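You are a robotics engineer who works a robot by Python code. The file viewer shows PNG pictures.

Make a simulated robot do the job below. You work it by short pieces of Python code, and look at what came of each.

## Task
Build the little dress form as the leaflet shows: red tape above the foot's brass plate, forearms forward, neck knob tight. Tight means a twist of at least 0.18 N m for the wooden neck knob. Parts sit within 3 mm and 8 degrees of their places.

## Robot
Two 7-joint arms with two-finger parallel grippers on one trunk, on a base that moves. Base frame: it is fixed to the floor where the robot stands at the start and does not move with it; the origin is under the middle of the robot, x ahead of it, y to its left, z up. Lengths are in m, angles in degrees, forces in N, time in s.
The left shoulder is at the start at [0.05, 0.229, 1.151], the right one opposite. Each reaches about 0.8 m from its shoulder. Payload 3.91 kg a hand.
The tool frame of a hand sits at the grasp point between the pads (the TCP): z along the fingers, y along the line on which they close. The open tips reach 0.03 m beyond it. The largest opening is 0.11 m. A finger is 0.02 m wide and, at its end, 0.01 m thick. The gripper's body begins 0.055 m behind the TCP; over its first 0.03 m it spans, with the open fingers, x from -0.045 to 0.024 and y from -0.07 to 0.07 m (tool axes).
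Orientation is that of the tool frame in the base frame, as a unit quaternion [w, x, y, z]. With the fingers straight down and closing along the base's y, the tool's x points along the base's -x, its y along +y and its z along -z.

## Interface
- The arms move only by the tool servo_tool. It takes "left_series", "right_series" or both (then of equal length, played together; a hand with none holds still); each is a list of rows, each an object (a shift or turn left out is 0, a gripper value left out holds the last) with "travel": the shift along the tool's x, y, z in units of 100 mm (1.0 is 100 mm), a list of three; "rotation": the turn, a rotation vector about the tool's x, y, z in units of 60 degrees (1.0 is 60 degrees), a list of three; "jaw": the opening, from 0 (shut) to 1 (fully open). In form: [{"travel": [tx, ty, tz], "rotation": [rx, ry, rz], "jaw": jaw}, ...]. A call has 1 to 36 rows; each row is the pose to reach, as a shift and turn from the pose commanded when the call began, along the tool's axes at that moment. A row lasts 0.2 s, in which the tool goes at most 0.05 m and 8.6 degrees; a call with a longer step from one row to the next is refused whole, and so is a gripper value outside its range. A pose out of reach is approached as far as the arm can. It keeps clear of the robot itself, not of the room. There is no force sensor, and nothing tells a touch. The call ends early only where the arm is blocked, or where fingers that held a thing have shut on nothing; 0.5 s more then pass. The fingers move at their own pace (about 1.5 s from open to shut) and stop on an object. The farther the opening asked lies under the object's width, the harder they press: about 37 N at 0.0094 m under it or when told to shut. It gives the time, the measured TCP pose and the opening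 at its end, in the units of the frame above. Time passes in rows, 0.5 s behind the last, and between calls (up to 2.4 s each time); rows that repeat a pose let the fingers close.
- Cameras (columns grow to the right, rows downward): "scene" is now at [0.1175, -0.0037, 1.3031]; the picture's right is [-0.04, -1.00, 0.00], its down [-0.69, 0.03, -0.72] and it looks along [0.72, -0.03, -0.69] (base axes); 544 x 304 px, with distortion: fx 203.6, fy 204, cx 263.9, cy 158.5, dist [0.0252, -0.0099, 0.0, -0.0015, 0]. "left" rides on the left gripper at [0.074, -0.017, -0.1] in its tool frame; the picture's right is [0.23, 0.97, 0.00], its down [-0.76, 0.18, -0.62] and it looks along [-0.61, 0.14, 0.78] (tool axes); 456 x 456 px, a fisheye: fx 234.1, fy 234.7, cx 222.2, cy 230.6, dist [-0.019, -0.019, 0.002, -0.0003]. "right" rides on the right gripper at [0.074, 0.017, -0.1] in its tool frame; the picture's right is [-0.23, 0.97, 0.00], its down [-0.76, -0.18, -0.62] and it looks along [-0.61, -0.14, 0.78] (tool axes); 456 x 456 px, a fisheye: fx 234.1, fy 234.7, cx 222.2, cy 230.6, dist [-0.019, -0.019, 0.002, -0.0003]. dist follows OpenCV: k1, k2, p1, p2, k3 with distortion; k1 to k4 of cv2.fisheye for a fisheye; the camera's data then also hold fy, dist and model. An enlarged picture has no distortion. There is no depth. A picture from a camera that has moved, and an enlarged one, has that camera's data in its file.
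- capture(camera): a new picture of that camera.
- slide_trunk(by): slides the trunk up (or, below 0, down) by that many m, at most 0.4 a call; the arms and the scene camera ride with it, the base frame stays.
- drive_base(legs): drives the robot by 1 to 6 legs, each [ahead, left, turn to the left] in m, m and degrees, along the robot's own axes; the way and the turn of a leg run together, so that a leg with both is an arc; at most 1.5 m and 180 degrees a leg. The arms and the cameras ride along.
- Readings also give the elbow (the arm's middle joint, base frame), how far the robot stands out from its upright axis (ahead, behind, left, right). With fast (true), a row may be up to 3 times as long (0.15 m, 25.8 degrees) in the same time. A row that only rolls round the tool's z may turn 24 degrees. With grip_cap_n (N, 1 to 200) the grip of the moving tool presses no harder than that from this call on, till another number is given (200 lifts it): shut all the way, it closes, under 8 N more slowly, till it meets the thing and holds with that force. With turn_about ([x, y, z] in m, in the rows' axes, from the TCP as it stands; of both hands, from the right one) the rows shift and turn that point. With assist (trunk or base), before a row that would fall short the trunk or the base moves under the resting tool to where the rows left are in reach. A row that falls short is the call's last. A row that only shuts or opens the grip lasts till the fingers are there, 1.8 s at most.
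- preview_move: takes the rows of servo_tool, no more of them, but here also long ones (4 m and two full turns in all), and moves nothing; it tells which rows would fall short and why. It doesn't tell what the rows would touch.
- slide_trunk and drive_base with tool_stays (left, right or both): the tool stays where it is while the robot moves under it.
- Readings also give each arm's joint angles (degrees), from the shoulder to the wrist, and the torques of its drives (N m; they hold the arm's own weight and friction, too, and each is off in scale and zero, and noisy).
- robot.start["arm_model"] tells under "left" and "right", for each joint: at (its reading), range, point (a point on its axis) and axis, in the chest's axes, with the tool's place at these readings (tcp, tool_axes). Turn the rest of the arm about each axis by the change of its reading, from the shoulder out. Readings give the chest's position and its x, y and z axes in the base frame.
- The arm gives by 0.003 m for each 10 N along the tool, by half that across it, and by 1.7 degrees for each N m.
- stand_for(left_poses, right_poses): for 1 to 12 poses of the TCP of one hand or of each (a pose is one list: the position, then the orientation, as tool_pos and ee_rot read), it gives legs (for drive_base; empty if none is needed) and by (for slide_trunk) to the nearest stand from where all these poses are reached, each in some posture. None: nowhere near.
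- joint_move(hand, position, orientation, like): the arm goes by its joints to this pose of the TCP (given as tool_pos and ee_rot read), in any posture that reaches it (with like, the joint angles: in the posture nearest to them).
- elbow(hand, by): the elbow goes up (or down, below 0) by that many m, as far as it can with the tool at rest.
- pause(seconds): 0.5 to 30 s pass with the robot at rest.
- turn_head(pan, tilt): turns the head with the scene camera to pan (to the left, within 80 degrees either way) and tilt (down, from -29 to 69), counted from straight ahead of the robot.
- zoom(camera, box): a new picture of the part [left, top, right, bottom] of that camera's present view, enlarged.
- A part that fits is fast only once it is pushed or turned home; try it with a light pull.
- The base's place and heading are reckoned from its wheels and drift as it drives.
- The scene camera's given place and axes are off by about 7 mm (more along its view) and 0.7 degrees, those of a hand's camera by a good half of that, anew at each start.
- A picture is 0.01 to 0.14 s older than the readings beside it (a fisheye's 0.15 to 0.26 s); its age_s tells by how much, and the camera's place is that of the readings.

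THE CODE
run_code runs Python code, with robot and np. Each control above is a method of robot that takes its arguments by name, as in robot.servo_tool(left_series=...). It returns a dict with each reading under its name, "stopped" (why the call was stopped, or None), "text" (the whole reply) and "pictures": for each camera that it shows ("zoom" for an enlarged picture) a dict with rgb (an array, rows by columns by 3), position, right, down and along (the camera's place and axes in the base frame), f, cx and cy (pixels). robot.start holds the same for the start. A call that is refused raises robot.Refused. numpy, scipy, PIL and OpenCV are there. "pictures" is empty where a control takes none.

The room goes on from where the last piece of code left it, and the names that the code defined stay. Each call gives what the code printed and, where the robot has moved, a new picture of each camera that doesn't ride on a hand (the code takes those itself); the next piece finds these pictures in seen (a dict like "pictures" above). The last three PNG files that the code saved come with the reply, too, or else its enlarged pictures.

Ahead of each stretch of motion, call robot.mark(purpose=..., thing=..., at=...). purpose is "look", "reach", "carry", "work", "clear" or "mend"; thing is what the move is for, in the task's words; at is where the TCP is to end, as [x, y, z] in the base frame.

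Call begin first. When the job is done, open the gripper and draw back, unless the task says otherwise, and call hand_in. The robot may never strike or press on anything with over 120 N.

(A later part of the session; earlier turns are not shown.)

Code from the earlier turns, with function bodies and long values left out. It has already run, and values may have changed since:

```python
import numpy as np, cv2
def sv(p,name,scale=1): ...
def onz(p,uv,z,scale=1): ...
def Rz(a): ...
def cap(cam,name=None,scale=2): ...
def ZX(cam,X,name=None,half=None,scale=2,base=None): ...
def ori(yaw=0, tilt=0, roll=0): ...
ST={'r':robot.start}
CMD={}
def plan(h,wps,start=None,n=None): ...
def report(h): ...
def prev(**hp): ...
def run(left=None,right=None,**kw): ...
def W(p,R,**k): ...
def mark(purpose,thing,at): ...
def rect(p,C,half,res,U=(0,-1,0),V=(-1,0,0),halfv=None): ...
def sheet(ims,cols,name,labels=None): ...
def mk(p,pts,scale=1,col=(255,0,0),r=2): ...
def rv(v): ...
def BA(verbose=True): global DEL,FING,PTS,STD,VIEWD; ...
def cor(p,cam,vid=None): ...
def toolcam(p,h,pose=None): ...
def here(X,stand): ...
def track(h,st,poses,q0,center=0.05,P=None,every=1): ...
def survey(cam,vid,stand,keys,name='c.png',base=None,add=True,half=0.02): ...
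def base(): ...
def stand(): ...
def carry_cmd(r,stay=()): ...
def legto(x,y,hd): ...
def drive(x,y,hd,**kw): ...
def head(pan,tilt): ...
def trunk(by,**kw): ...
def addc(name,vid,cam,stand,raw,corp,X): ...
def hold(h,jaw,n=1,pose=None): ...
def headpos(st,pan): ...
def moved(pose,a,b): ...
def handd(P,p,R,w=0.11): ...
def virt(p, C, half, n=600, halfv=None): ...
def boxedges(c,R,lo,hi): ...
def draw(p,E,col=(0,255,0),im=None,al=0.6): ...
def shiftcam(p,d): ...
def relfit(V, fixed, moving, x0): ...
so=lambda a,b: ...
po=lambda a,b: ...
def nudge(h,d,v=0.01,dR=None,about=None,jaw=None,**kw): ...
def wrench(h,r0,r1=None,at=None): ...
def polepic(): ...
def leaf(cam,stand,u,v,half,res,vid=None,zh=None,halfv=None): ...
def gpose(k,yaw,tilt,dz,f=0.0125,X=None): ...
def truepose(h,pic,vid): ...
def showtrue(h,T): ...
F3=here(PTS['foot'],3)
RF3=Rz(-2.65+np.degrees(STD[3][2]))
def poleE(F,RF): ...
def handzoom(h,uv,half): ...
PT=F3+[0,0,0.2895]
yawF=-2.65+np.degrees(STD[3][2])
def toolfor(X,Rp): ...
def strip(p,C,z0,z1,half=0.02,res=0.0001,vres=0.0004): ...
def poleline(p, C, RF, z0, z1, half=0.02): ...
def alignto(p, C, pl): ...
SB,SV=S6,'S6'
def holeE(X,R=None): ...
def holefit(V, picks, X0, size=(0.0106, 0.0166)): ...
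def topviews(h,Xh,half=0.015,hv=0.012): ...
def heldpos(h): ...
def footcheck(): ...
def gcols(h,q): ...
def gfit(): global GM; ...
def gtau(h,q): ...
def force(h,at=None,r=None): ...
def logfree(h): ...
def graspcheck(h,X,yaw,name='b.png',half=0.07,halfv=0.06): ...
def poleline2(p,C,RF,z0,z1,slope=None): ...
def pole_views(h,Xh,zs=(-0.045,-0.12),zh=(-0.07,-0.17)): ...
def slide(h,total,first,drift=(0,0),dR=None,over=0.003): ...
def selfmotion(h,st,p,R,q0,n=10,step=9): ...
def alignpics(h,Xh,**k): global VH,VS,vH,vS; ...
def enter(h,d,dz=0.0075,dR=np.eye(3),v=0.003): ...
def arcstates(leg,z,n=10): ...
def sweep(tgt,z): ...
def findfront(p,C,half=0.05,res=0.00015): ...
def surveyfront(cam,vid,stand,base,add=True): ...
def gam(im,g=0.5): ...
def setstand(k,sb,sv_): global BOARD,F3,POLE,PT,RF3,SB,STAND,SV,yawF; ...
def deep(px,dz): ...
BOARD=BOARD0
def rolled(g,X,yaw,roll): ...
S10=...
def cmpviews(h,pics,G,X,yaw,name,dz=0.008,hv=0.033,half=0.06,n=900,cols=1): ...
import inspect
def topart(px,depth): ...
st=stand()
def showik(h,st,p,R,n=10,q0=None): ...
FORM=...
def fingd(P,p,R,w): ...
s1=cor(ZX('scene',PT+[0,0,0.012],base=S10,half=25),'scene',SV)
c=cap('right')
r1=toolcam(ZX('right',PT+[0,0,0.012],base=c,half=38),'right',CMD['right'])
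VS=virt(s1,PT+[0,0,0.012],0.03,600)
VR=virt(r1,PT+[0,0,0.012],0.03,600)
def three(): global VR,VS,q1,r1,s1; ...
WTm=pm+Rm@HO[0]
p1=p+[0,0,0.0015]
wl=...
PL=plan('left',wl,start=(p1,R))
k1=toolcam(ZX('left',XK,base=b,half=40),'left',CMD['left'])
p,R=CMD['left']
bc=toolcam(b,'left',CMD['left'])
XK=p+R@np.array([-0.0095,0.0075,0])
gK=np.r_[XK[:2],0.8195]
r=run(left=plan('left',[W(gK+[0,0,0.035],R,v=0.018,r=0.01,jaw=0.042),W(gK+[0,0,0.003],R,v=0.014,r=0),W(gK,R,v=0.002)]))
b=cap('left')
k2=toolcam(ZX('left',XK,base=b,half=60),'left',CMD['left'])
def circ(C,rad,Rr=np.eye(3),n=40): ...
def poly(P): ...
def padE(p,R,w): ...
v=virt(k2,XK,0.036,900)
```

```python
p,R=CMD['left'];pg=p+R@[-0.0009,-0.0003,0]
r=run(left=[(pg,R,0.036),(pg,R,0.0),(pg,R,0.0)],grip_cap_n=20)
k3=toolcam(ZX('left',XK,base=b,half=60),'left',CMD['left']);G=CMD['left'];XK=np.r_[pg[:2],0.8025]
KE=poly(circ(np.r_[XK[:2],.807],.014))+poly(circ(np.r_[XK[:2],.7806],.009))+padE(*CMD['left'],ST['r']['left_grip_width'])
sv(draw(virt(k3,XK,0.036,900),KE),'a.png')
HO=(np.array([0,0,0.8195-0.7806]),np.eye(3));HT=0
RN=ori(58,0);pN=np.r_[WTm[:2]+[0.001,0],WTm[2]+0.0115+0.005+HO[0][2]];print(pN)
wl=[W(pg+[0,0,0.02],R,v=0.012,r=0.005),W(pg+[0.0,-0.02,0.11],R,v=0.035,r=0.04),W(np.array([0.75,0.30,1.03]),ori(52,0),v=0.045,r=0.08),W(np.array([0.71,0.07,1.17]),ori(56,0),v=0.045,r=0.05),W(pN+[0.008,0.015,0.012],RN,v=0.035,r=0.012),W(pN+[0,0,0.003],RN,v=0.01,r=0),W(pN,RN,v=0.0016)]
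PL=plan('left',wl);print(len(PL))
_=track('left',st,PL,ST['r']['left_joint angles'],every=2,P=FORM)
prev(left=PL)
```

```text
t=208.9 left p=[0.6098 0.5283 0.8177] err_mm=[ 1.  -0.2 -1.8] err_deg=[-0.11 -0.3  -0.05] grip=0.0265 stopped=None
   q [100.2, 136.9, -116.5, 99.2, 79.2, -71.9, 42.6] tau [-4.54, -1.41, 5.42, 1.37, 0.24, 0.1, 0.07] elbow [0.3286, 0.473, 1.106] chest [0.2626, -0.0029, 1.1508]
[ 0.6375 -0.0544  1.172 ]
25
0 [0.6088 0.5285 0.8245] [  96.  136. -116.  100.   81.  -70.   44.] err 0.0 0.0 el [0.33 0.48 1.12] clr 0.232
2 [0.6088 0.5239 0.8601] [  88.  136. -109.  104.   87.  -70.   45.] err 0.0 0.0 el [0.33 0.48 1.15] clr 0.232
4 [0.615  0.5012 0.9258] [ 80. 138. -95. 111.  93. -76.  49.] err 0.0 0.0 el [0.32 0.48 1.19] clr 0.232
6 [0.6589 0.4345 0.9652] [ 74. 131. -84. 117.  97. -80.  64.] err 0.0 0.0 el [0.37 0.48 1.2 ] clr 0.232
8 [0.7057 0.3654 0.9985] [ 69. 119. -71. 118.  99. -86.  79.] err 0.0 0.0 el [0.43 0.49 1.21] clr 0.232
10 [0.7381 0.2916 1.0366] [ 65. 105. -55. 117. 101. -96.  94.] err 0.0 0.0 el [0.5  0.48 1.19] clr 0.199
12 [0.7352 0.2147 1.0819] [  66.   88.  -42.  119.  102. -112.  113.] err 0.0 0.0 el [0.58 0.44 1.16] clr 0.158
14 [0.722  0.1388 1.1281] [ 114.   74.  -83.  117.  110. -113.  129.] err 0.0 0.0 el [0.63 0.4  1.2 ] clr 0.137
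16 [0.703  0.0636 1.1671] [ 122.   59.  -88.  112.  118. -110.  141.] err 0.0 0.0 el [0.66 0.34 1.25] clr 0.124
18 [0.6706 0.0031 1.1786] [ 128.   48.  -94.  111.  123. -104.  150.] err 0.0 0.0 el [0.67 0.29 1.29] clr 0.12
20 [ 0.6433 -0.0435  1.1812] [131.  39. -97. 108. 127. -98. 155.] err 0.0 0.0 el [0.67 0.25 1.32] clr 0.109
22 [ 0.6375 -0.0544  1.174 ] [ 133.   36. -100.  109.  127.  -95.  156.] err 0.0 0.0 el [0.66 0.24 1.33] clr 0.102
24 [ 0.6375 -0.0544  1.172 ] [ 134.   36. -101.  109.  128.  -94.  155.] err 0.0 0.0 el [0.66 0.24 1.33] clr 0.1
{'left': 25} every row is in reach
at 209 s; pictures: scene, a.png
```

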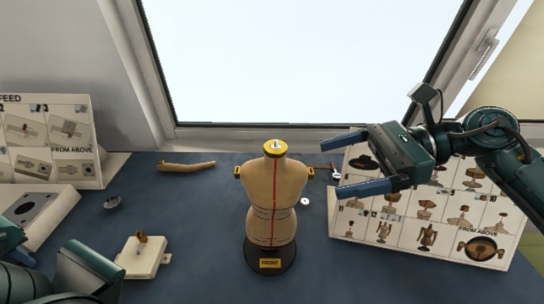

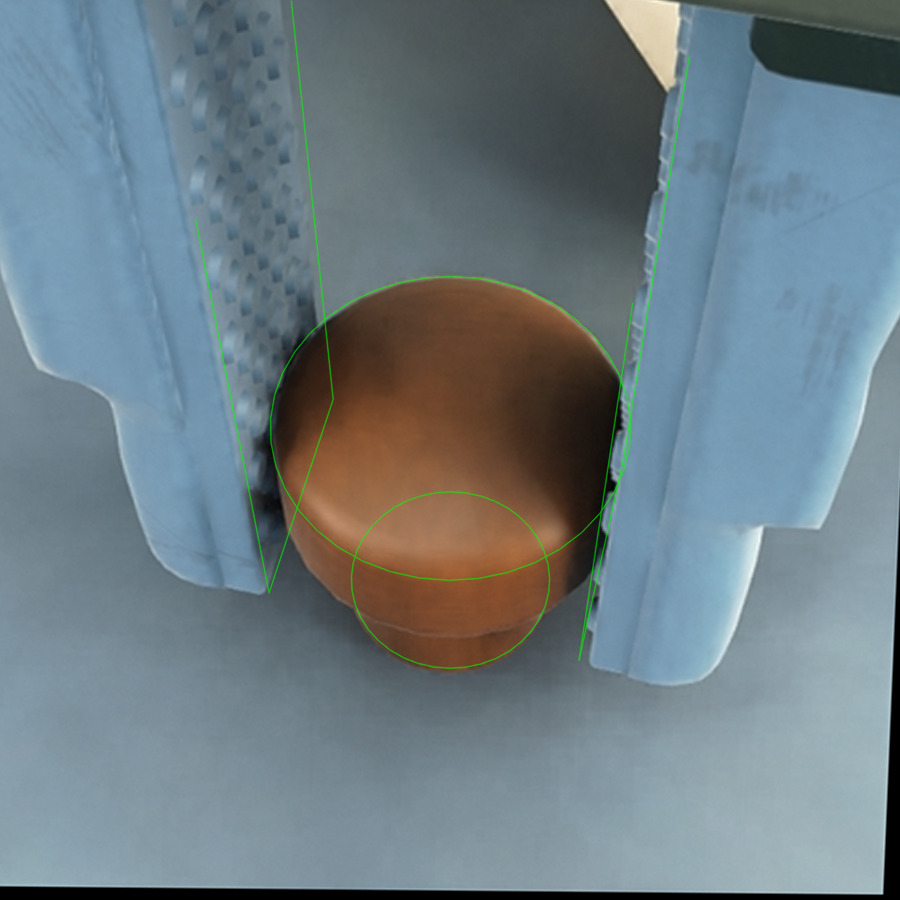

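```python
from scipy.spatial.transform import Rotation as Rot_
def lean(dirxy,deg):
    d=np.array(dirxy,float);d/=np.linalg.norm(d);return Rot_.from_rotvec(np.radians(deg)*np.array([d[1],-d[0],0])).as_matrix()
wl[2]=W(np.array([0.75,0.28,1.03]),lean((.5,-.85),13)@ori(52,0),v=0.045,r=0.08);wl[3]=W(np.array([0.71,0.07,1.17]),lean((.2,-1),11)@ori(56,0),v=0.045,r=0.05)
PL=plan('left',wl);print(len(PL))
_=track('left',st,PL,ST['r']['left_joint angles'],every=3,P=FORM)
mark('carry','neck knob',pN)
r=run(left=PL)
def kviews(z=0.018,name='b.png'):
    global s1,r1,VS,VR
    s1=cor(ZX('scene',PT+[0,0,z],base=S10,half=36),'scene',SV)
    r1=toolcam(ZX('right',PT+[0,0,z],base=c,half=42),'right',CMD['right'])
    VS=virt(s1,PT+[0,0,z],0.025,600);VR=virt(r1,PT+[0,0,z],0.025,600)
    sheet([VS['rgb'],VR['rgb']],2,name)
kviews()
k4=toolcam(ZX('left',XK,base=b,half=60),'left',G);sv(draw(virt(k4,XK,0.036,900),KE),'a.png')
```

```text
25
0 [0.6088 0.5285 0.8245] [  96.  136. -116.  100.   81.  -70.   44.] err 0.0 0.0 el [0.33 0.48 1.12] clr 0.232
3 [0.6088 0.5163 0.894 ] [  83.  137. -102.  107.   90.  -73.   46.] err 0.0 0.0 el [0.32 0.48 1.17] clr 0.232
6 [0.6561 0.4319 0.9632] [ 77. 133. -86. 117.  99. -78.  61.] err 0.0 0.0 el [0.35 0.48 1.2 ] clr 0.232
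9 [0.7213 0.3244 1.0108] [ 74. 118. -71. 120. 104. -81.  81.] err 0.0 0.0 el [0.43 0.49 1.19] clr 0.232
12 [0.7367 0.2104 1.0764] [ 72.  98. -51. 122. 106. -95. 107.] err 0.0 0.0 el [0.53 0.47 1.17] clr 0.17
15 [0.7153 0.0997 1.1498] [  92.   69.  -54.  118.  110. -112.  137.] err 0.0 0.0 el [0.65 0.38 1.17] clr 0.144
18 [0.6704 0.0029 1.1786] [ 115.   49.  -77.  113.  118. -108.  154.] err 0.0 0.0 el [0.69 0.29 1.25] clr 0.122
21 [ 0.6391 -0.0514  1.1768] [127.  37. -92. 109. 125. -99. 158.] err 0.0 0.0 el [0.68 0.24 1.31] clr 0.104
24 [ 0.6375 -0.0544  1.172 ] [132.  37. -99. 109. 127. -95. 156.] err 0.0 0.0 el [0.67 0.24 1.32] clr 0.1
t=214.2 left p=[ 0.637  -0.0542  1.1726] err_mm=[-0.5  0.2  0.6] err_deg=[-0.3  -0.17  0.05] grip=0.0265 stopped=None
   q [129.0, 37.6, -95.2, 109.4, 125.2, -97.1, 157.8] tau [10.79, 0.14, 4.57, -2.85, 0.18, 0.13, 0.09] elbow [0.6719, 0.2426, 1.3104] chest [0.2626, -0.0029, 1.1511]
at 214 s; pictures: scene, b.png, a.png
```

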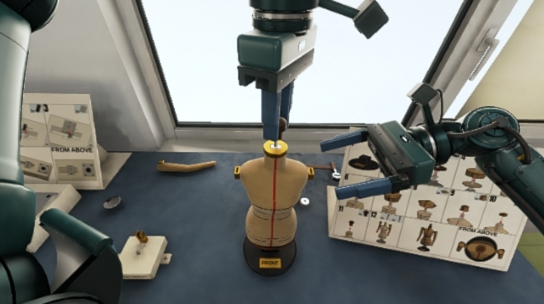

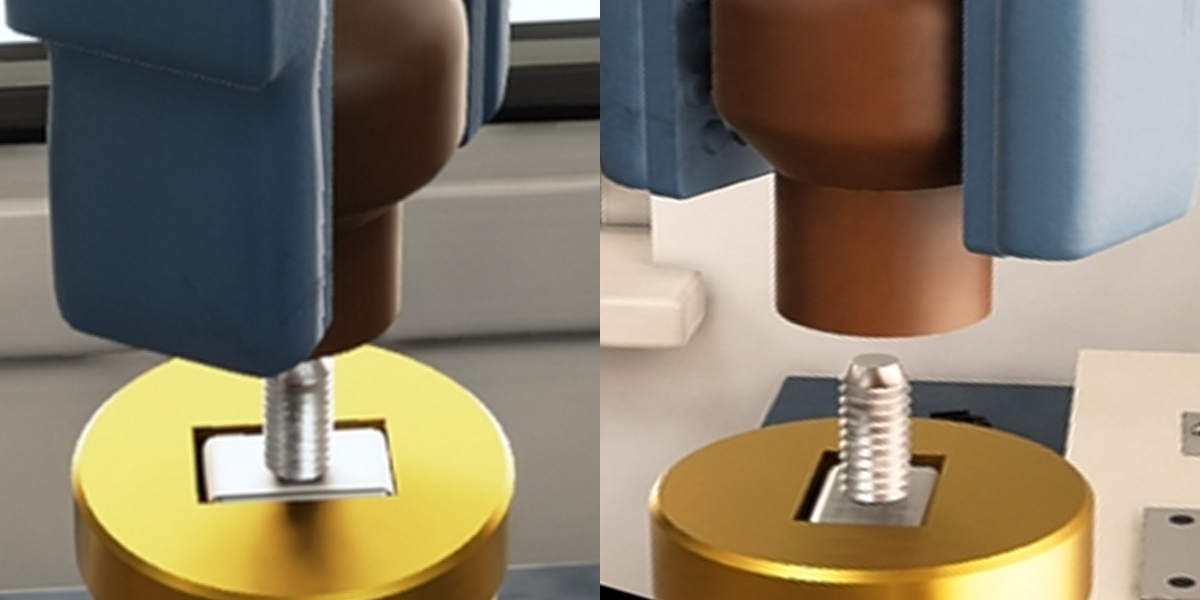

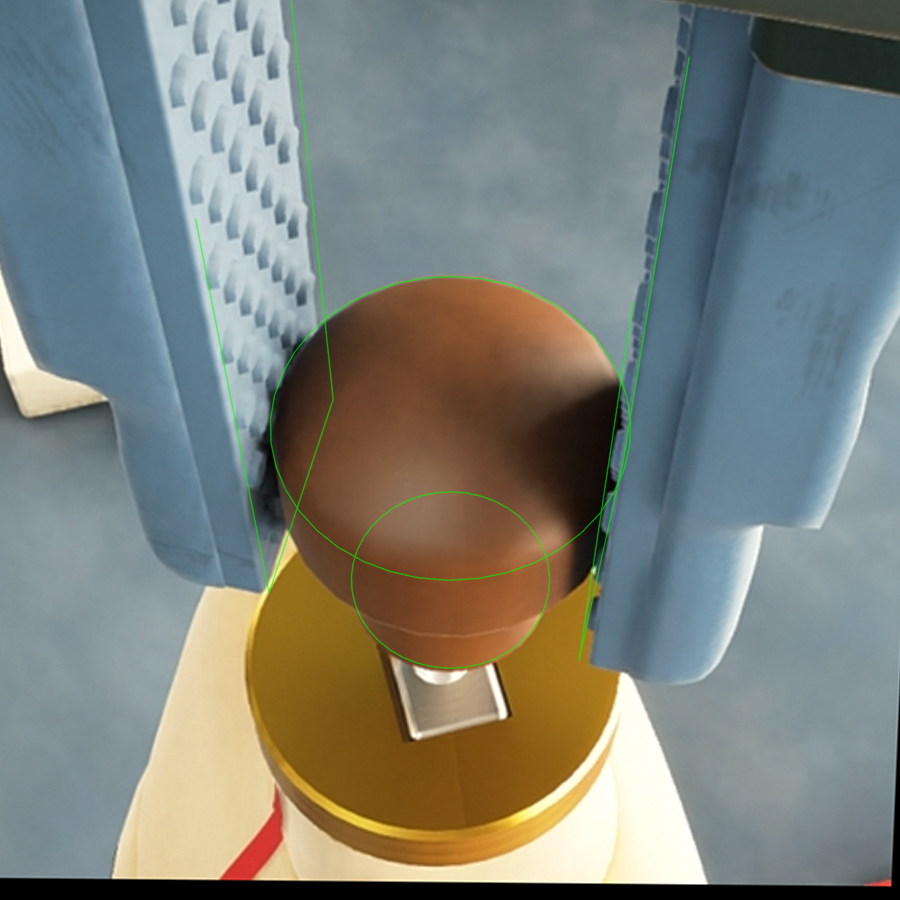

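```python
logfree('left');gfit()
p,R=CMD['left'];d=np.array([-0.0009,-0.0003,0])
r=run(left=plan('left',[W(p+d-[0,0,0.002],R,v=0.002,r=0),W(p+d-[0,0,0.0068],R,v=0.0017)]));force('left',HO[0]);kviews()
```

```text
masses [2.6077 0.5491 1.3907] rms 1.0222876779358276
t=215.6 left p=[ 0.6349 -0.0573  1.1671] err_mm=[-1.7 -2.6  1.9] err_deg=[-0.4  -0.22  0.05] grip=0.0265 stopped=None
   q [128.6, 37.4, -95.3, 110.2, 124.8, -96.3, 158.6] tau [8.92, -0.19, 3.47, -1.82, 0.14, 0.18, 0.13] elbow [0.6713, 0.2425, 1.3127] chest [0.2624, -0.0028, 1.1512]
   ext F [ 0.3 -0.9  5.7] M [ 0.26  0.03 -0.04] dtau [-1.95  0.18 -1.02  1.09 -0.    0.06  0.04]
at 216 s; pictures: scene, b.png
```

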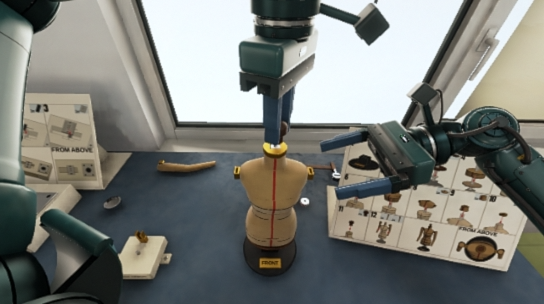

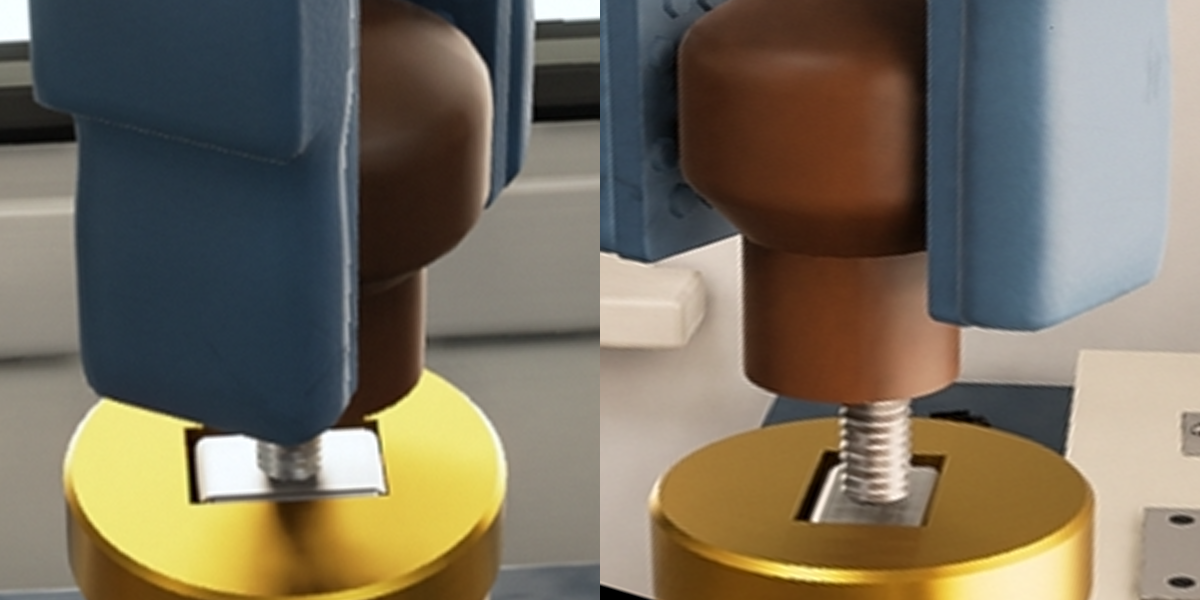

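```python
r=nudge('left',[0.001,0.001,0.0018],v=0.0013);force('left',HO[0]);kviews()
```

```text
t=216.7 left p=[ 0.6366 -0.0539  1.1679] err_mm=[-1.  -0.2  0.9] err_deg=[-0.26 -0.01  0.05] grip=0.0265 stopped=None
   q [128.6, 37.7, -95.3, 110.0, 124.9, -96.7, 158.2] tau [11.39, -0.83, 4.63, -3.29, 0.25, 0.02, 0.03] elbow [0.671, 0.2389, 1.312] chest [0.2626, -0.0029, 1.1511]
   ext F [-0.1  0.7 -1.8] M [-0.25 -0.08  0.05] dtau [ 0.52 -0.41  0.14 -0.39  0.1  -0.1  -0.06]
at 217 s; pictures: scene, b.png
```

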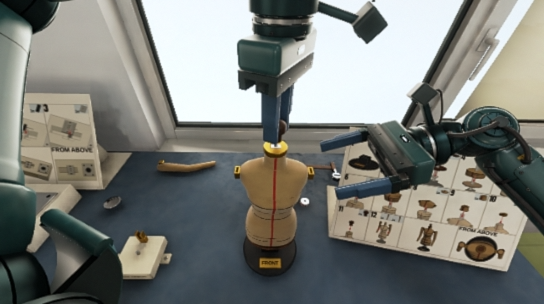

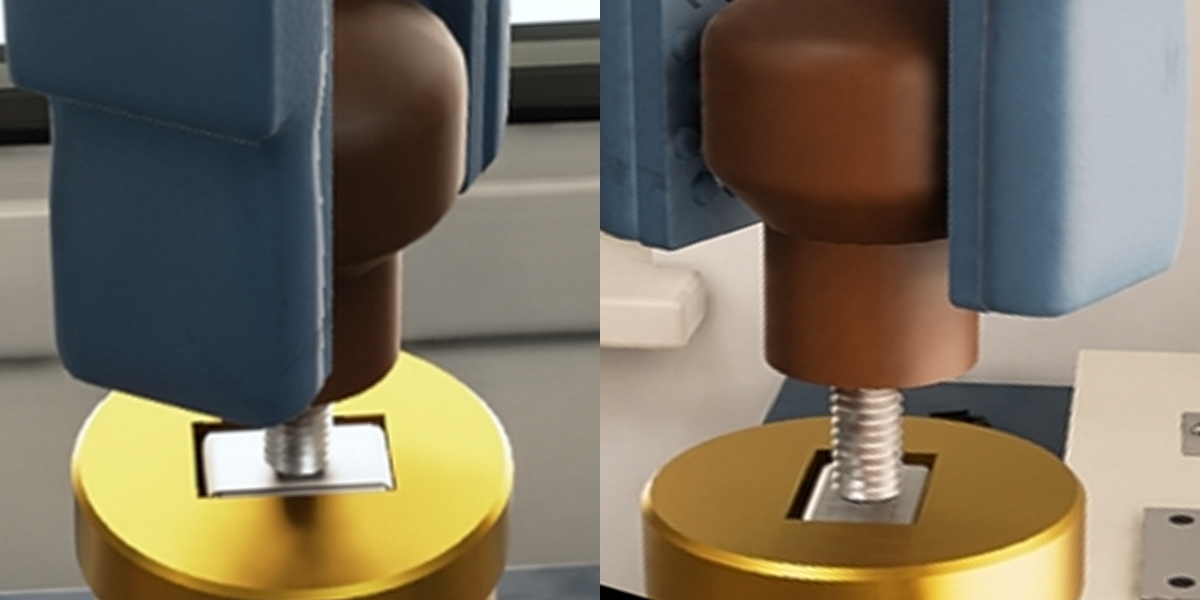

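```python
r=nudge('left',[0.0002,0.0003,-0.0022],v=0.0008);force('left',HO[0]);kviews()
```

```text
t=218.1 left p=[ 0.6358 -0.0536  1.164 ] err_mm=[-2.  -0.2 -0.8] err_deg=[-0.3  -0.17  0.05] grip=0.0265 stopped=None
   q [128.3, 38.0, -95.4, 110.6, 124.5, -96.3, 158.4] tau [10.47, -0.19, 4.47, -2.91, 0.18, 0.11, 0.09] elbow [0.6718, 0.2436, 1.3114] chest [0.2626, -0.0028, 1.1511]
   ext F [-0.3 -0.3  0.4] M [ 0.06 -0.1  -0.  ] dtau [-0.4   0.25 -0.03 -0.03  0.04 -0.01  0.  ]
at 218 s; pictures: scene, b.png
```

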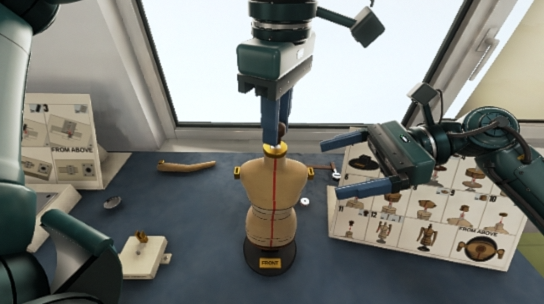

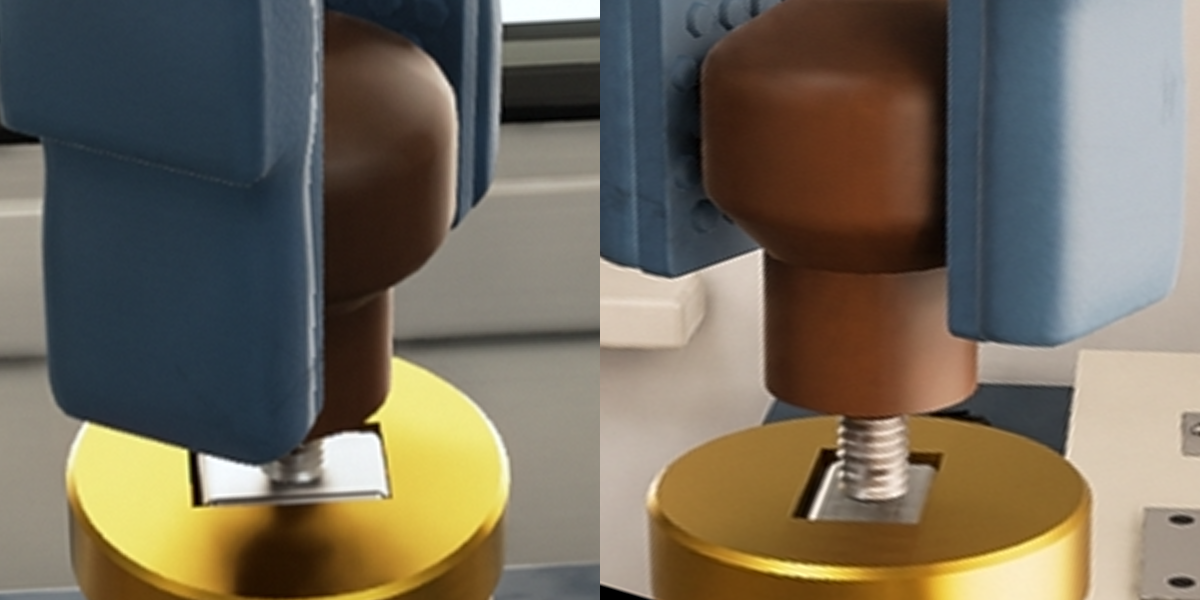

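```python
r=nudge('left',[0.0002,-0.0002,-0.004],v=0.0014);force('left',HO[0]);kviews()
```

```text
t=219.3 left p=[ 0.6345 -0.054   1.1609] err_mm=[-3.5 -0.4  0.1] err_deg=[-0.2  -0.11  0.05] grip=0.0265 stopped=None
   q [127.9, 38.1, -95.6, 111.1, 124.2, -95.9, 158.6] tau [10.41, 0.14, 4.58, -2.41, 0.15, 0.17, 0.14] elbow [0.674, 0.2445, 1.3091] chest [0.2626, -0.0029, 1.1511]
   ext F [ 0.4 -1.2  1.3] M [ 0.31  0.07 -0.05] dtau [-0.48  0.57  0.06  0.44  0.    0.05  0.05]
at 219 s; pictures: scene, b.png
```

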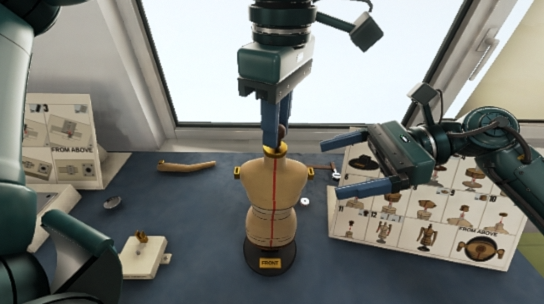

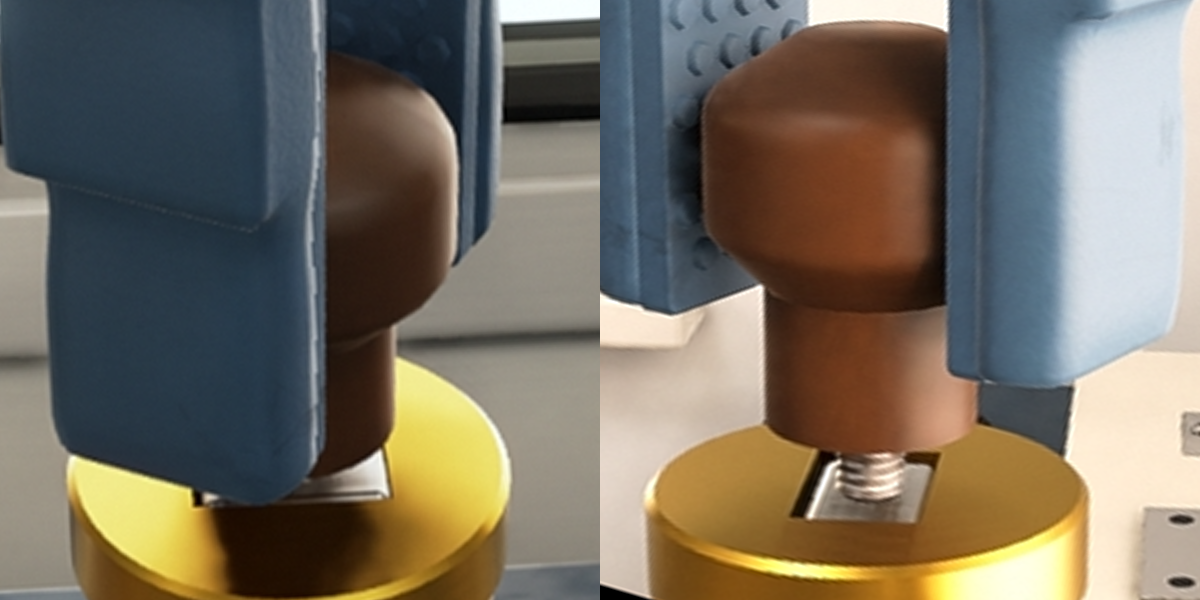

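```python
def roll(h,deg,step=23.5,dz=0.0,jaw=None,pre=(),post=(),**kw):
    # turn about the tool's z; pre/post: jaw openings (m) before and after
    n=int(np.ceil(abs(deg)/step));rows=[{'jaw':j/0.11} for j in pre]
    for i in range(1,n+1):
        row={'rotation':[0,0,deg*i/n/60]}
        if dz: row['travel']=[0,0,dz*i/n*10]
        rows.append(row)
    rows+=[dict(rows[-1],jaw=j/0.11) for j in post]
    r=robot.servo_tool(**{h+'_series':rows},**kw);ST['r']=r
    p,R=CMD[h];CMD[h]=(p+R[:,2]*dz,R@Rz(deg));report(h);return r
mark('work','neck knob',CMD['left'][0]-[0,0,0.002])
r=nudge('left',[0.0004,0.0004,-0.0016],v=0.0009);Fx=force('left',HO[0])[0];kviews(name='a.png')
if Fx[2]>2.5:
    r=roll('left',320);force('left',HO[0]);kviews()
```

```text
t=220.4 left p=[ 0.6372 -0.0539  1.1595] err_mm=[-1.2 -0.7  0.3] err_deg=[-0.36 -0.07 -0.  ] grip=0.0265 stopped=None
   q [127.8, 38.4, -95.6, 111.3, 124.0, -95.8, 158.4] tau [9.81, -0.17, 3.93, -2.53, 0.12, 0.04, 0.06] elbow [0.676, 0.2428, 1.3067] chest [0.2624, -0.0028, 1.1512]
   ext F [-0.7 -0.7  2.5] M [ 0.1  -0.12  0.03] dtau [-1.07  0.29 -0.59  0.31 -0.03 -0.08 -0.03]
t=223.6 left p=[ 0.6353 -0.0537  1.1582] err_mm=[-3.1 -0.5 -1. ] err_deg=[-0.08 -0.09  0.03] grip=0.0265 stopped=None
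   q [113.0, 37.3, -78.3, 111.1, 117.2, -106.2, -155.2] tau [11.92, -0.14, 4.68, -2.04, 0.27, 0.05, 0.12] elbow [0.6995, 0.2233, 1.2559] chest [0.2625, -0.0029, 1.1508]
   ext F [ 0.6  0.1 -0.4] M [-0.13  0.02 -0.03] dtau [ 0.17 -0.27 -0.03  0.02  0.12 -0.06  0.03]
at 224 s; pictures: scene, a.png, b.png
```

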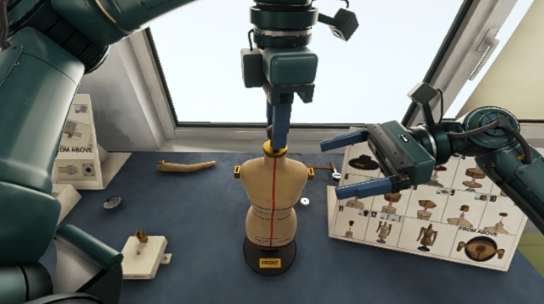

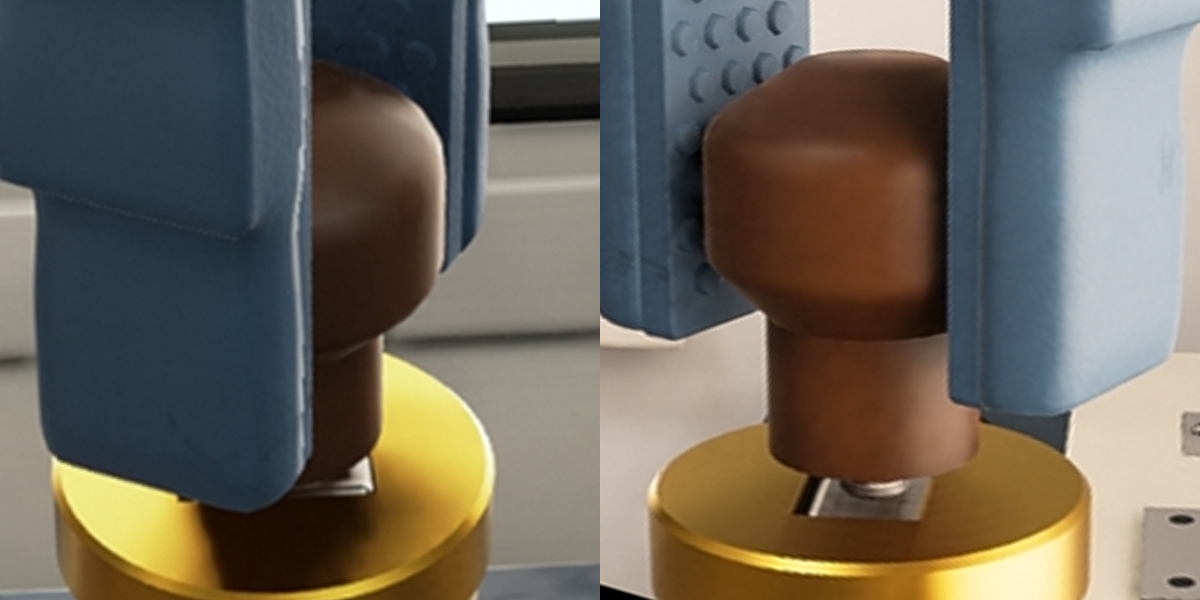

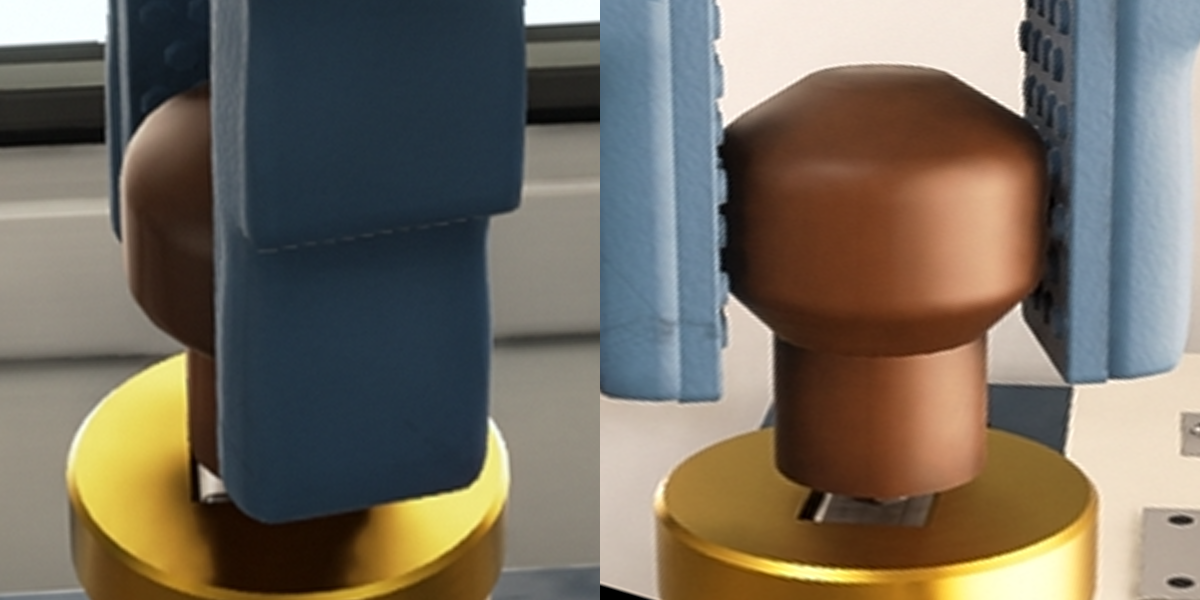

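```python
r=roll('left',-322,pre=[0.036],post=[0.0]);print(r['left_grip_width'])
kviews(name='a.png')
if not r['stopped'] and 0.024<r['left_grip_width']<0.029:
    try: r=roll('left',322,dz=0.001)
    except robot.Refused as e:
        print('refused',e);r=roll('left',322)
    force('left',HO[0]);kviews()
```

```text
t=228.1 left p=[ 0.6367 -0.054   1.1582] err_mm=[-1.7 -0.8 -1. ] err_deg=[ 0.02 -0.26  0.1 ] grip=0.0264 stopped=None
   q [148.7, 32.2, -121.1, 111.2, 136.4, -81.6, 148.6] tau [9.3, -0.22, 3.67, -4.22, 0.22, 0.05, 0.08] elbow [0.615, 0.242, 1.3782] chest [0.2626, -0.0029, 1.1517]
0.0264
t=231.4 left p=[ 0.6366 -0.0534  1.1583] err_mm=[-1.8 -0.2  0.1] err_deg=[ 0.    0.   -0.13] grip=0.0264 stopped=None
   q [113.7, 37.6, -79.3, 111.3, 117.4, -105.5, -155.7] tau [11.49, 0.5, 5.04, -2.06, 0.1, 0.18, 0.04] elbow [0.6999, 0.2263, 1.2604] chest [0.2626, -0.0028, 1.1514]
   ext F [-0.3 -0.6 -0. ] M [ 0.21 -0.04  0.05] dtau [-0.21  0.41  0.33  0.03 -0.04  0.07 -0.05]
at 231 s; pictures: scene, a.png, b.png
```

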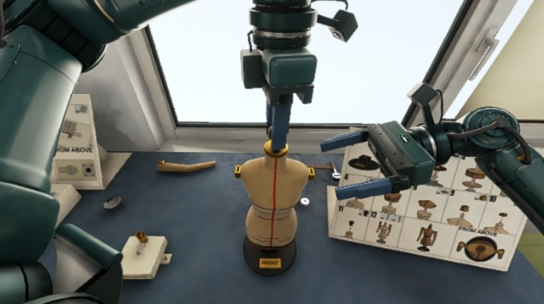

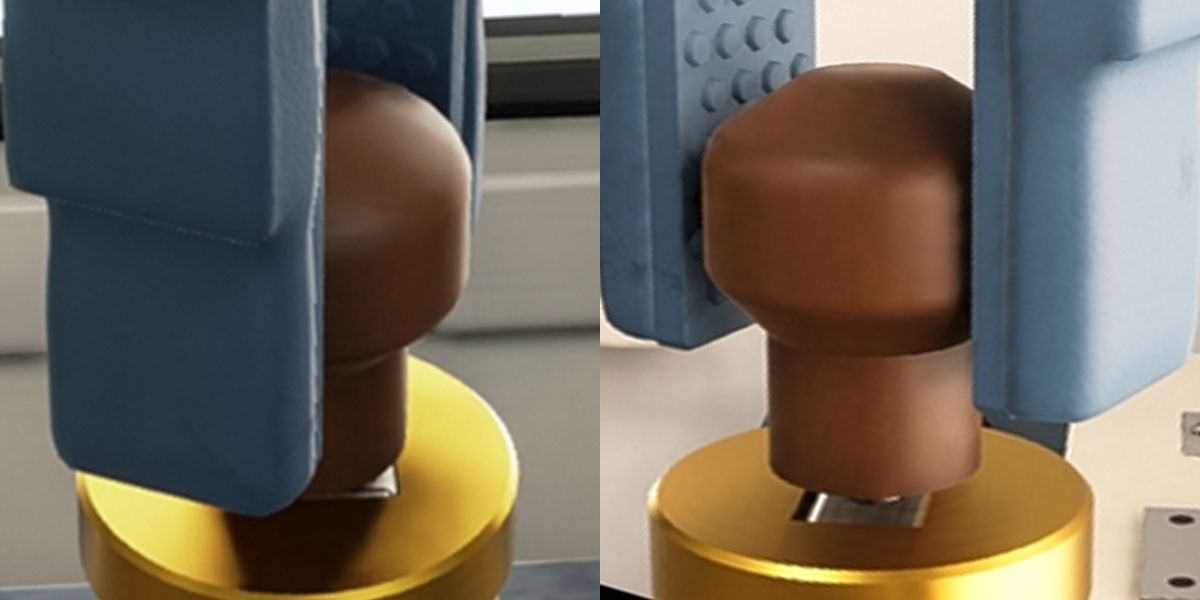

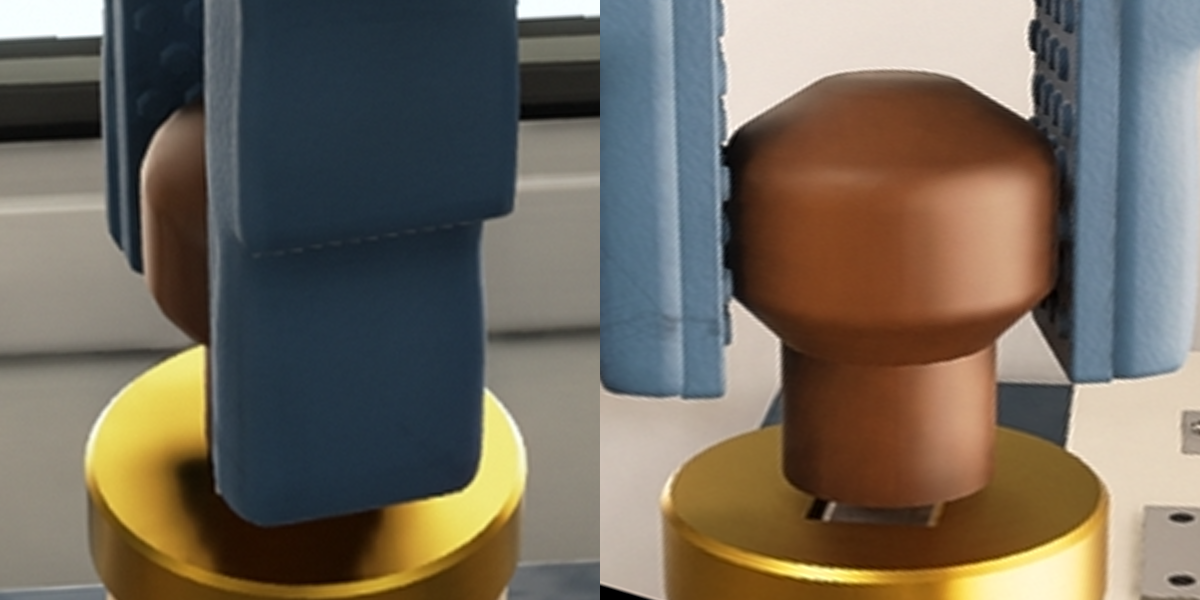

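```python
r=roll('left',-322,pre=[0.036],post=[0.0]);print(r['left_grip_width'])
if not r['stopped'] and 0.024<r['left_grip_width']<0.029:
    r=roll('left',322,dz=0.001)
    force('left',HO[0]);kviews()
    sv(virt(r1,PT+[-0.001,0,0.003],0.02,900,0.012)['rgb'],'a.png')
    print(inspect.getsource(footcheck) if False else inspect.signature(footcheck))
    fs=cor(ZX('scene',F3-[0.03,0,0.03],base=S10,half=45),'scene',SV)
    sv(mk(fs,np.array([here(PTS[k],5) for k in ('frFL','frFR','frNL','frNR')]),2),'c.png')
```

```text
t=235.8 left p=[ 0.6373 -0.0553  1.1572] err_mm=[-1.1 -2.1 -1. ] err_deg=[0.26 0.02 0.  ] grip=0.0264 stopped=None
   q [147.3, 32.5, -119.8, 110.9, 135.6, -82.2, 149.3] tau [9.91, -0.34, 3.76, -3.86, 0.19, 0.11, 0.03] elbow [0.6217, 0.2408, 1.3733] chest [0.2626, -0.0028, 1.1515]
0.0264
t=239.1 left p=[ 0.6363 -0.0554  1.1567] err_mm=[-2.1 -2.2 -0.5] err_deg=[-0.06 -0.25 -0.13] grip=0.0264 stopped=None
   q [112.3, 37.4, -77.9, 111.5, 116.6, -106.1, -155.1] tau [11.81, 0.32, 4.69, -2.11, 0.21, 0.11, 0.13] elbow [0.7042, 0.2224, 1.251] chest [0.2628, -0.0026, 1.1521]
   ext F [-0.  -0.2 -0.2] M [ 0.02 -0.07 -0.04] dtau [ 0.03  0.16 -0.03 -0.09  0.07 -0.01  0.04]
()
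at 239 s; pictures: scene, b.png, a.png, c.png
```

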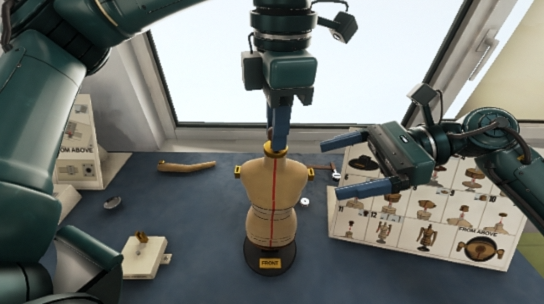

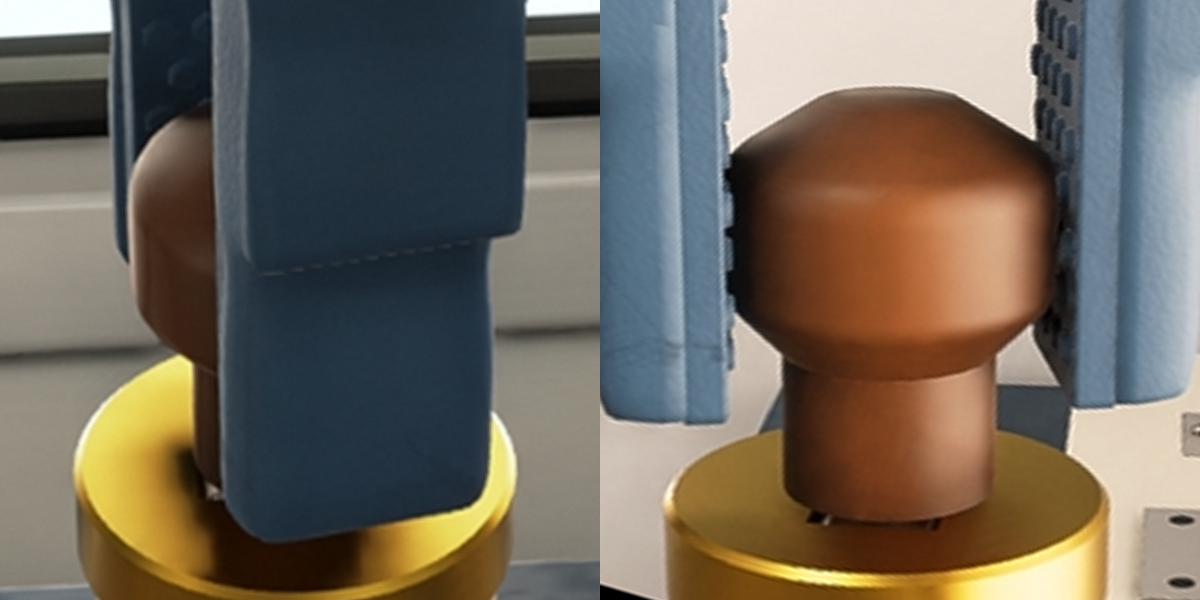

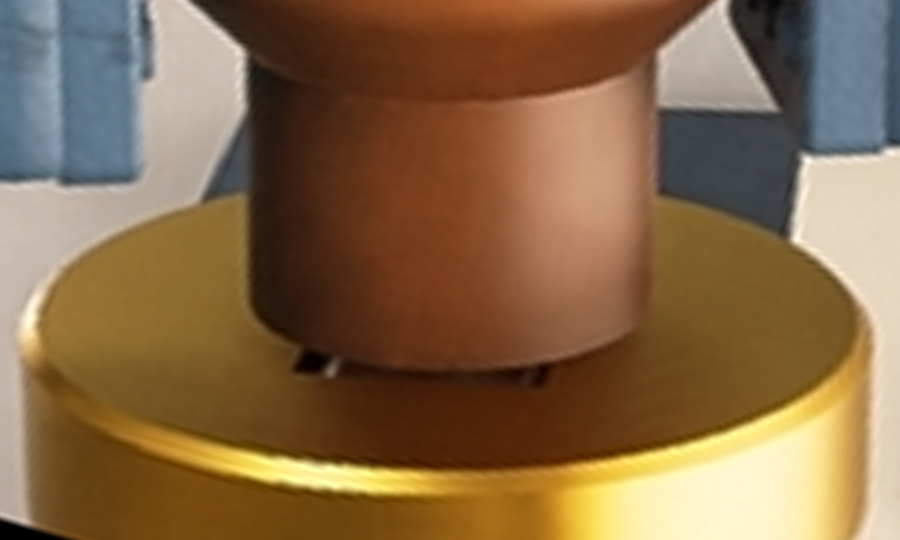

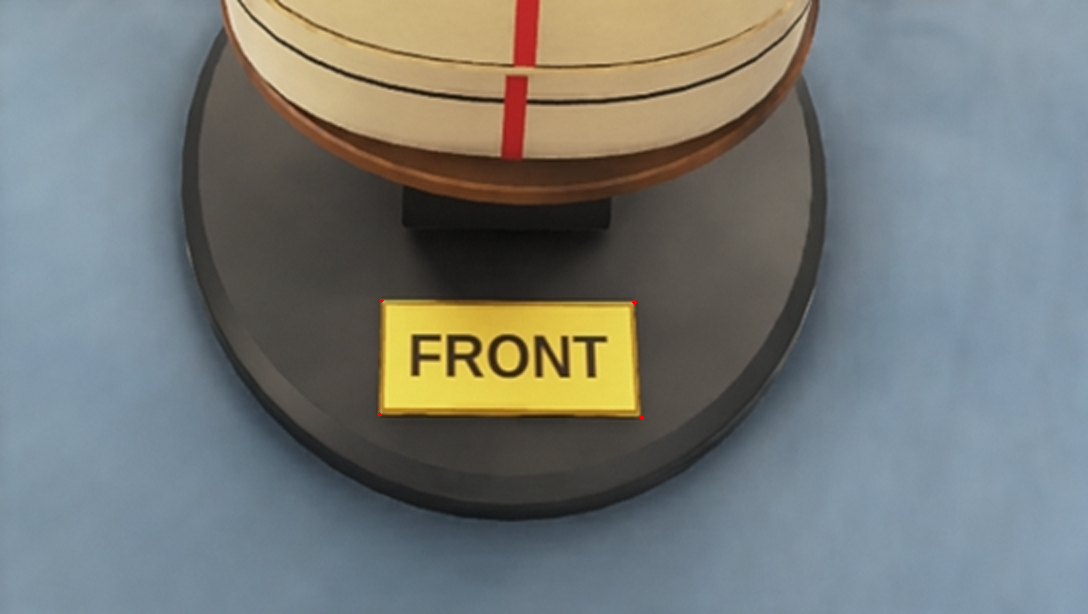

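```python
rz=toolcam(ZX('right',PT-[0,0,0.11],base=c,half=110),'right',CMD['right'])
C=PT-[0,0,0.12]
i1=rect(rz,C,0.07,0.00025,U=RF3@[1,0,0],V=[0,0,-1],halfv=0.12)
sz=cor(ZX('scene',C,base=S10,half=110),'scene',SV)
i2=rect(sz,C,0.08,0.00025,U=RF3@[0,-1,0],V=[0,0,-1],halfv=0.12)
import cv2
def grid(im,step=40):
    im=np.ascontiguousarray(im).copy();h,w=im.shape[:2];o=im.copy()
    for x in range((w//2)%step,w,step): cv2.line(o,(x,0),(x,h),(0,255,0) if x!=w//2 else (255,0,0),1)
    for y in range((h//2)%step,h,step): cv2.line(o,(0,y),(w,y),(0,255,0) if y!=h//2 else (255,0,0),1)
    return (0.6*im+0.4*o).astype(np.uint8)
sv(np.hstack([grid(i1),grid(i2)]),'a.png')
```

```text
at 239 s; pictures: a.png
```

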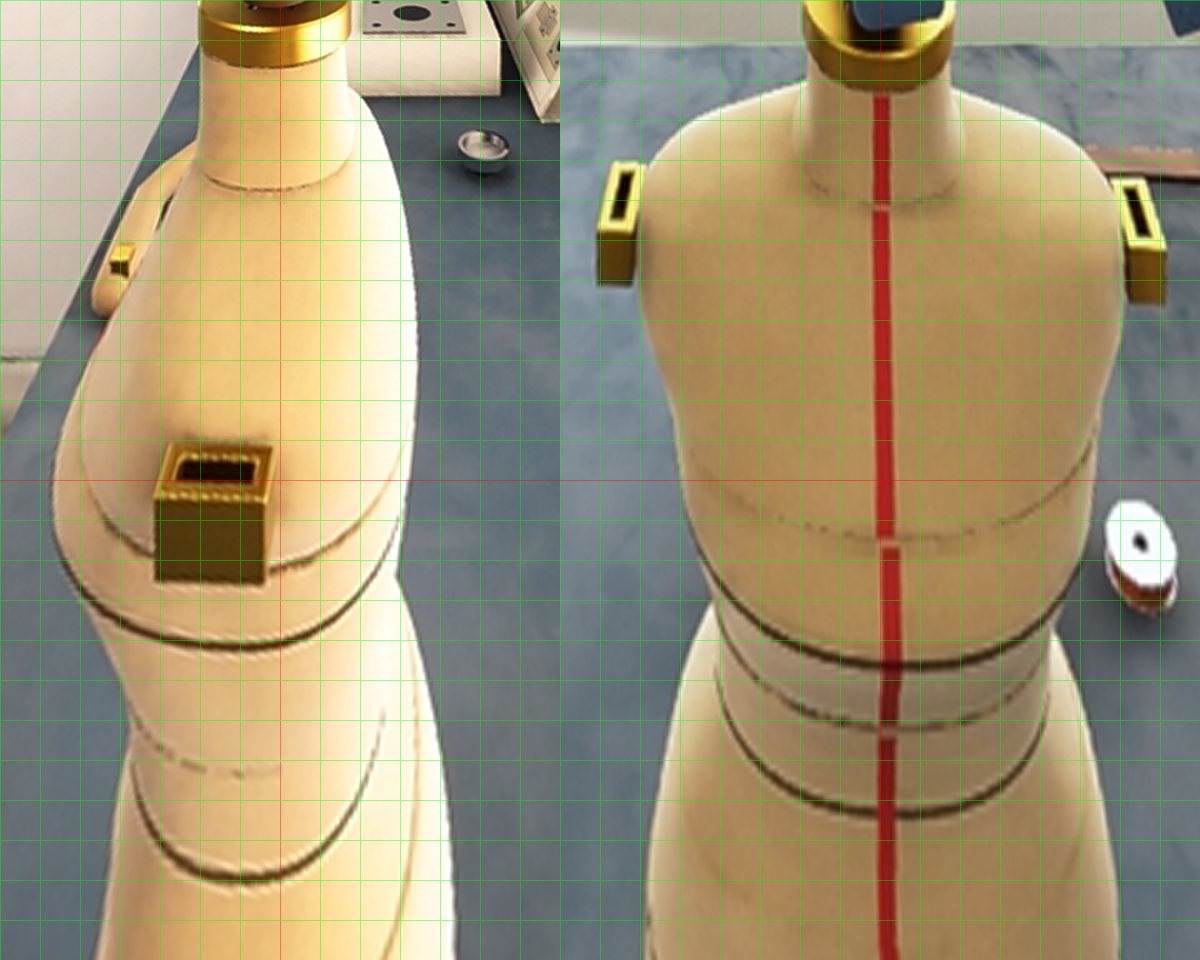

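```python
RS2=ori(yawF-90,-86);pS=PT+RF3@[-0.0103,-0.022,-0.104]
p,R=CMD['right']
wr=[W(pS+RF3@[0,-0.05,0.004],RS2,v=0.012,r=0.02,jaw=0.108),W(pS+RF3@[0,-0.004,0],RS2,v=0.01,r=0),W(pS,RS2,v=0.002)]
PR=plan('right',wr,n=14);print(len(PR))
SOCK=np.array([PT+RF3@[x,y,z] for x in (-.006,.013) for y in (-.069,-.06) for z in (-.054,-.067)])
_=track('right',st,PR,ST['r']['right_joint angles'],every=2)
print([(round(float(fingd(SOCK,a,b,0.105)),3),round(float(handd(SOCK,a,b)),3),round(float(handd(BOARD,a,b)),3)) for a,b,c_ in PR])
prev(right=PR)
import dis
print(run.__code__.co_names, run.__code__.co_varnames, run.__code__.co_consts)
```

```text
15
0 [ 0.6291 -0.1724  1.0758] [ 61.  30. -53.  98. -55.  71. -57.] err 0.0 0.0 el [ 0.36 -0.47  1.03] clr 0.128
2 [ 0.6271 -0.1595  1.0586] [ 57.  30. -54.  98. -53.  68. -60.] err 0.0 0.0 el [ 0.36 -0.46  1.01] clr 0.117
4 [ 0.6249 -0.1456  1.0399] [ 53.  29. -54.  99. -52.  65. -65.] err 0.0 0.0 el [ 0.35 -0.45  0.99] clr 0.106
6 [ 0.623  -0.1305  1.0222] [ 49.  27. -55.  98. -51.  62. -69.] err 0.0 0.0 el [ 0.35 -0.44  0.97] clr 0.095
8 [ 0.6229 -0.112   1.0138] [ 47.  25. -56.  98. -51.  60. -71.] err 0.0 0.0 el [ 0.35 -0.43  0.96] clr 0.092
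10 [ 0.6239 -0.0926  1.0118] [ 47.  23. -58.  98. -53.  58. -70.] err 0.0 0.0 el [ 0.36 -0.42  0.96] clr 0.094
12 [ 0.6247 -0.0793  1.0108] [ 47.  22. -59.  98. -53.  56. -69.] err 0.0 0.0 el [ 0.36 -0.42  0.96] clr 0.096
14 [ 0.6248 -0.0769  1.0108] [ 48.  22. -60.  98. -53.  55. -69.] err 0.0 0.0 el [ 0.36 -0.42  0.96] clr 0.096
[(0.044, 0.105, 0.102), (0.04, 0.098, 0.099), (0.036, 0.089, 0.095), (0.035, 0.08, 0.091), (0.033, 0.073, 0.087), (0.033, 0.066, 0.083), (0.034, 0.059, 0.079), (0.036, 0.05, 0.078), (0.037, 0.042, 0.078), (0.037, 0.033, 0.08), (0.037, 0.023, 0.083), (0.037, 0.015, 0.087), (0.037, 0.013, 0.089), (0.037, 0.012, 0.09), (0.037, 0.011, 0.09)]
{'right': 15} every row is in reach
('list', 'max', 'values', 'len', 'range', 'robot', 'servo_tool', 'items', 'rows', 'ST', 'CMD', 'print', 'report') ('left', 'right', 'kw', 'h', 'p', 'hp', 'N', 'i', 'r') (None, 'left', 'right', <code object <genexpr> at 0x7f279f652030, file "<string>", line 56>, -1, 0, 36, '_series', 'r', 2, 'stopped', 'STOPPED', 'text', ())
at 239 s; pictures: scene
```

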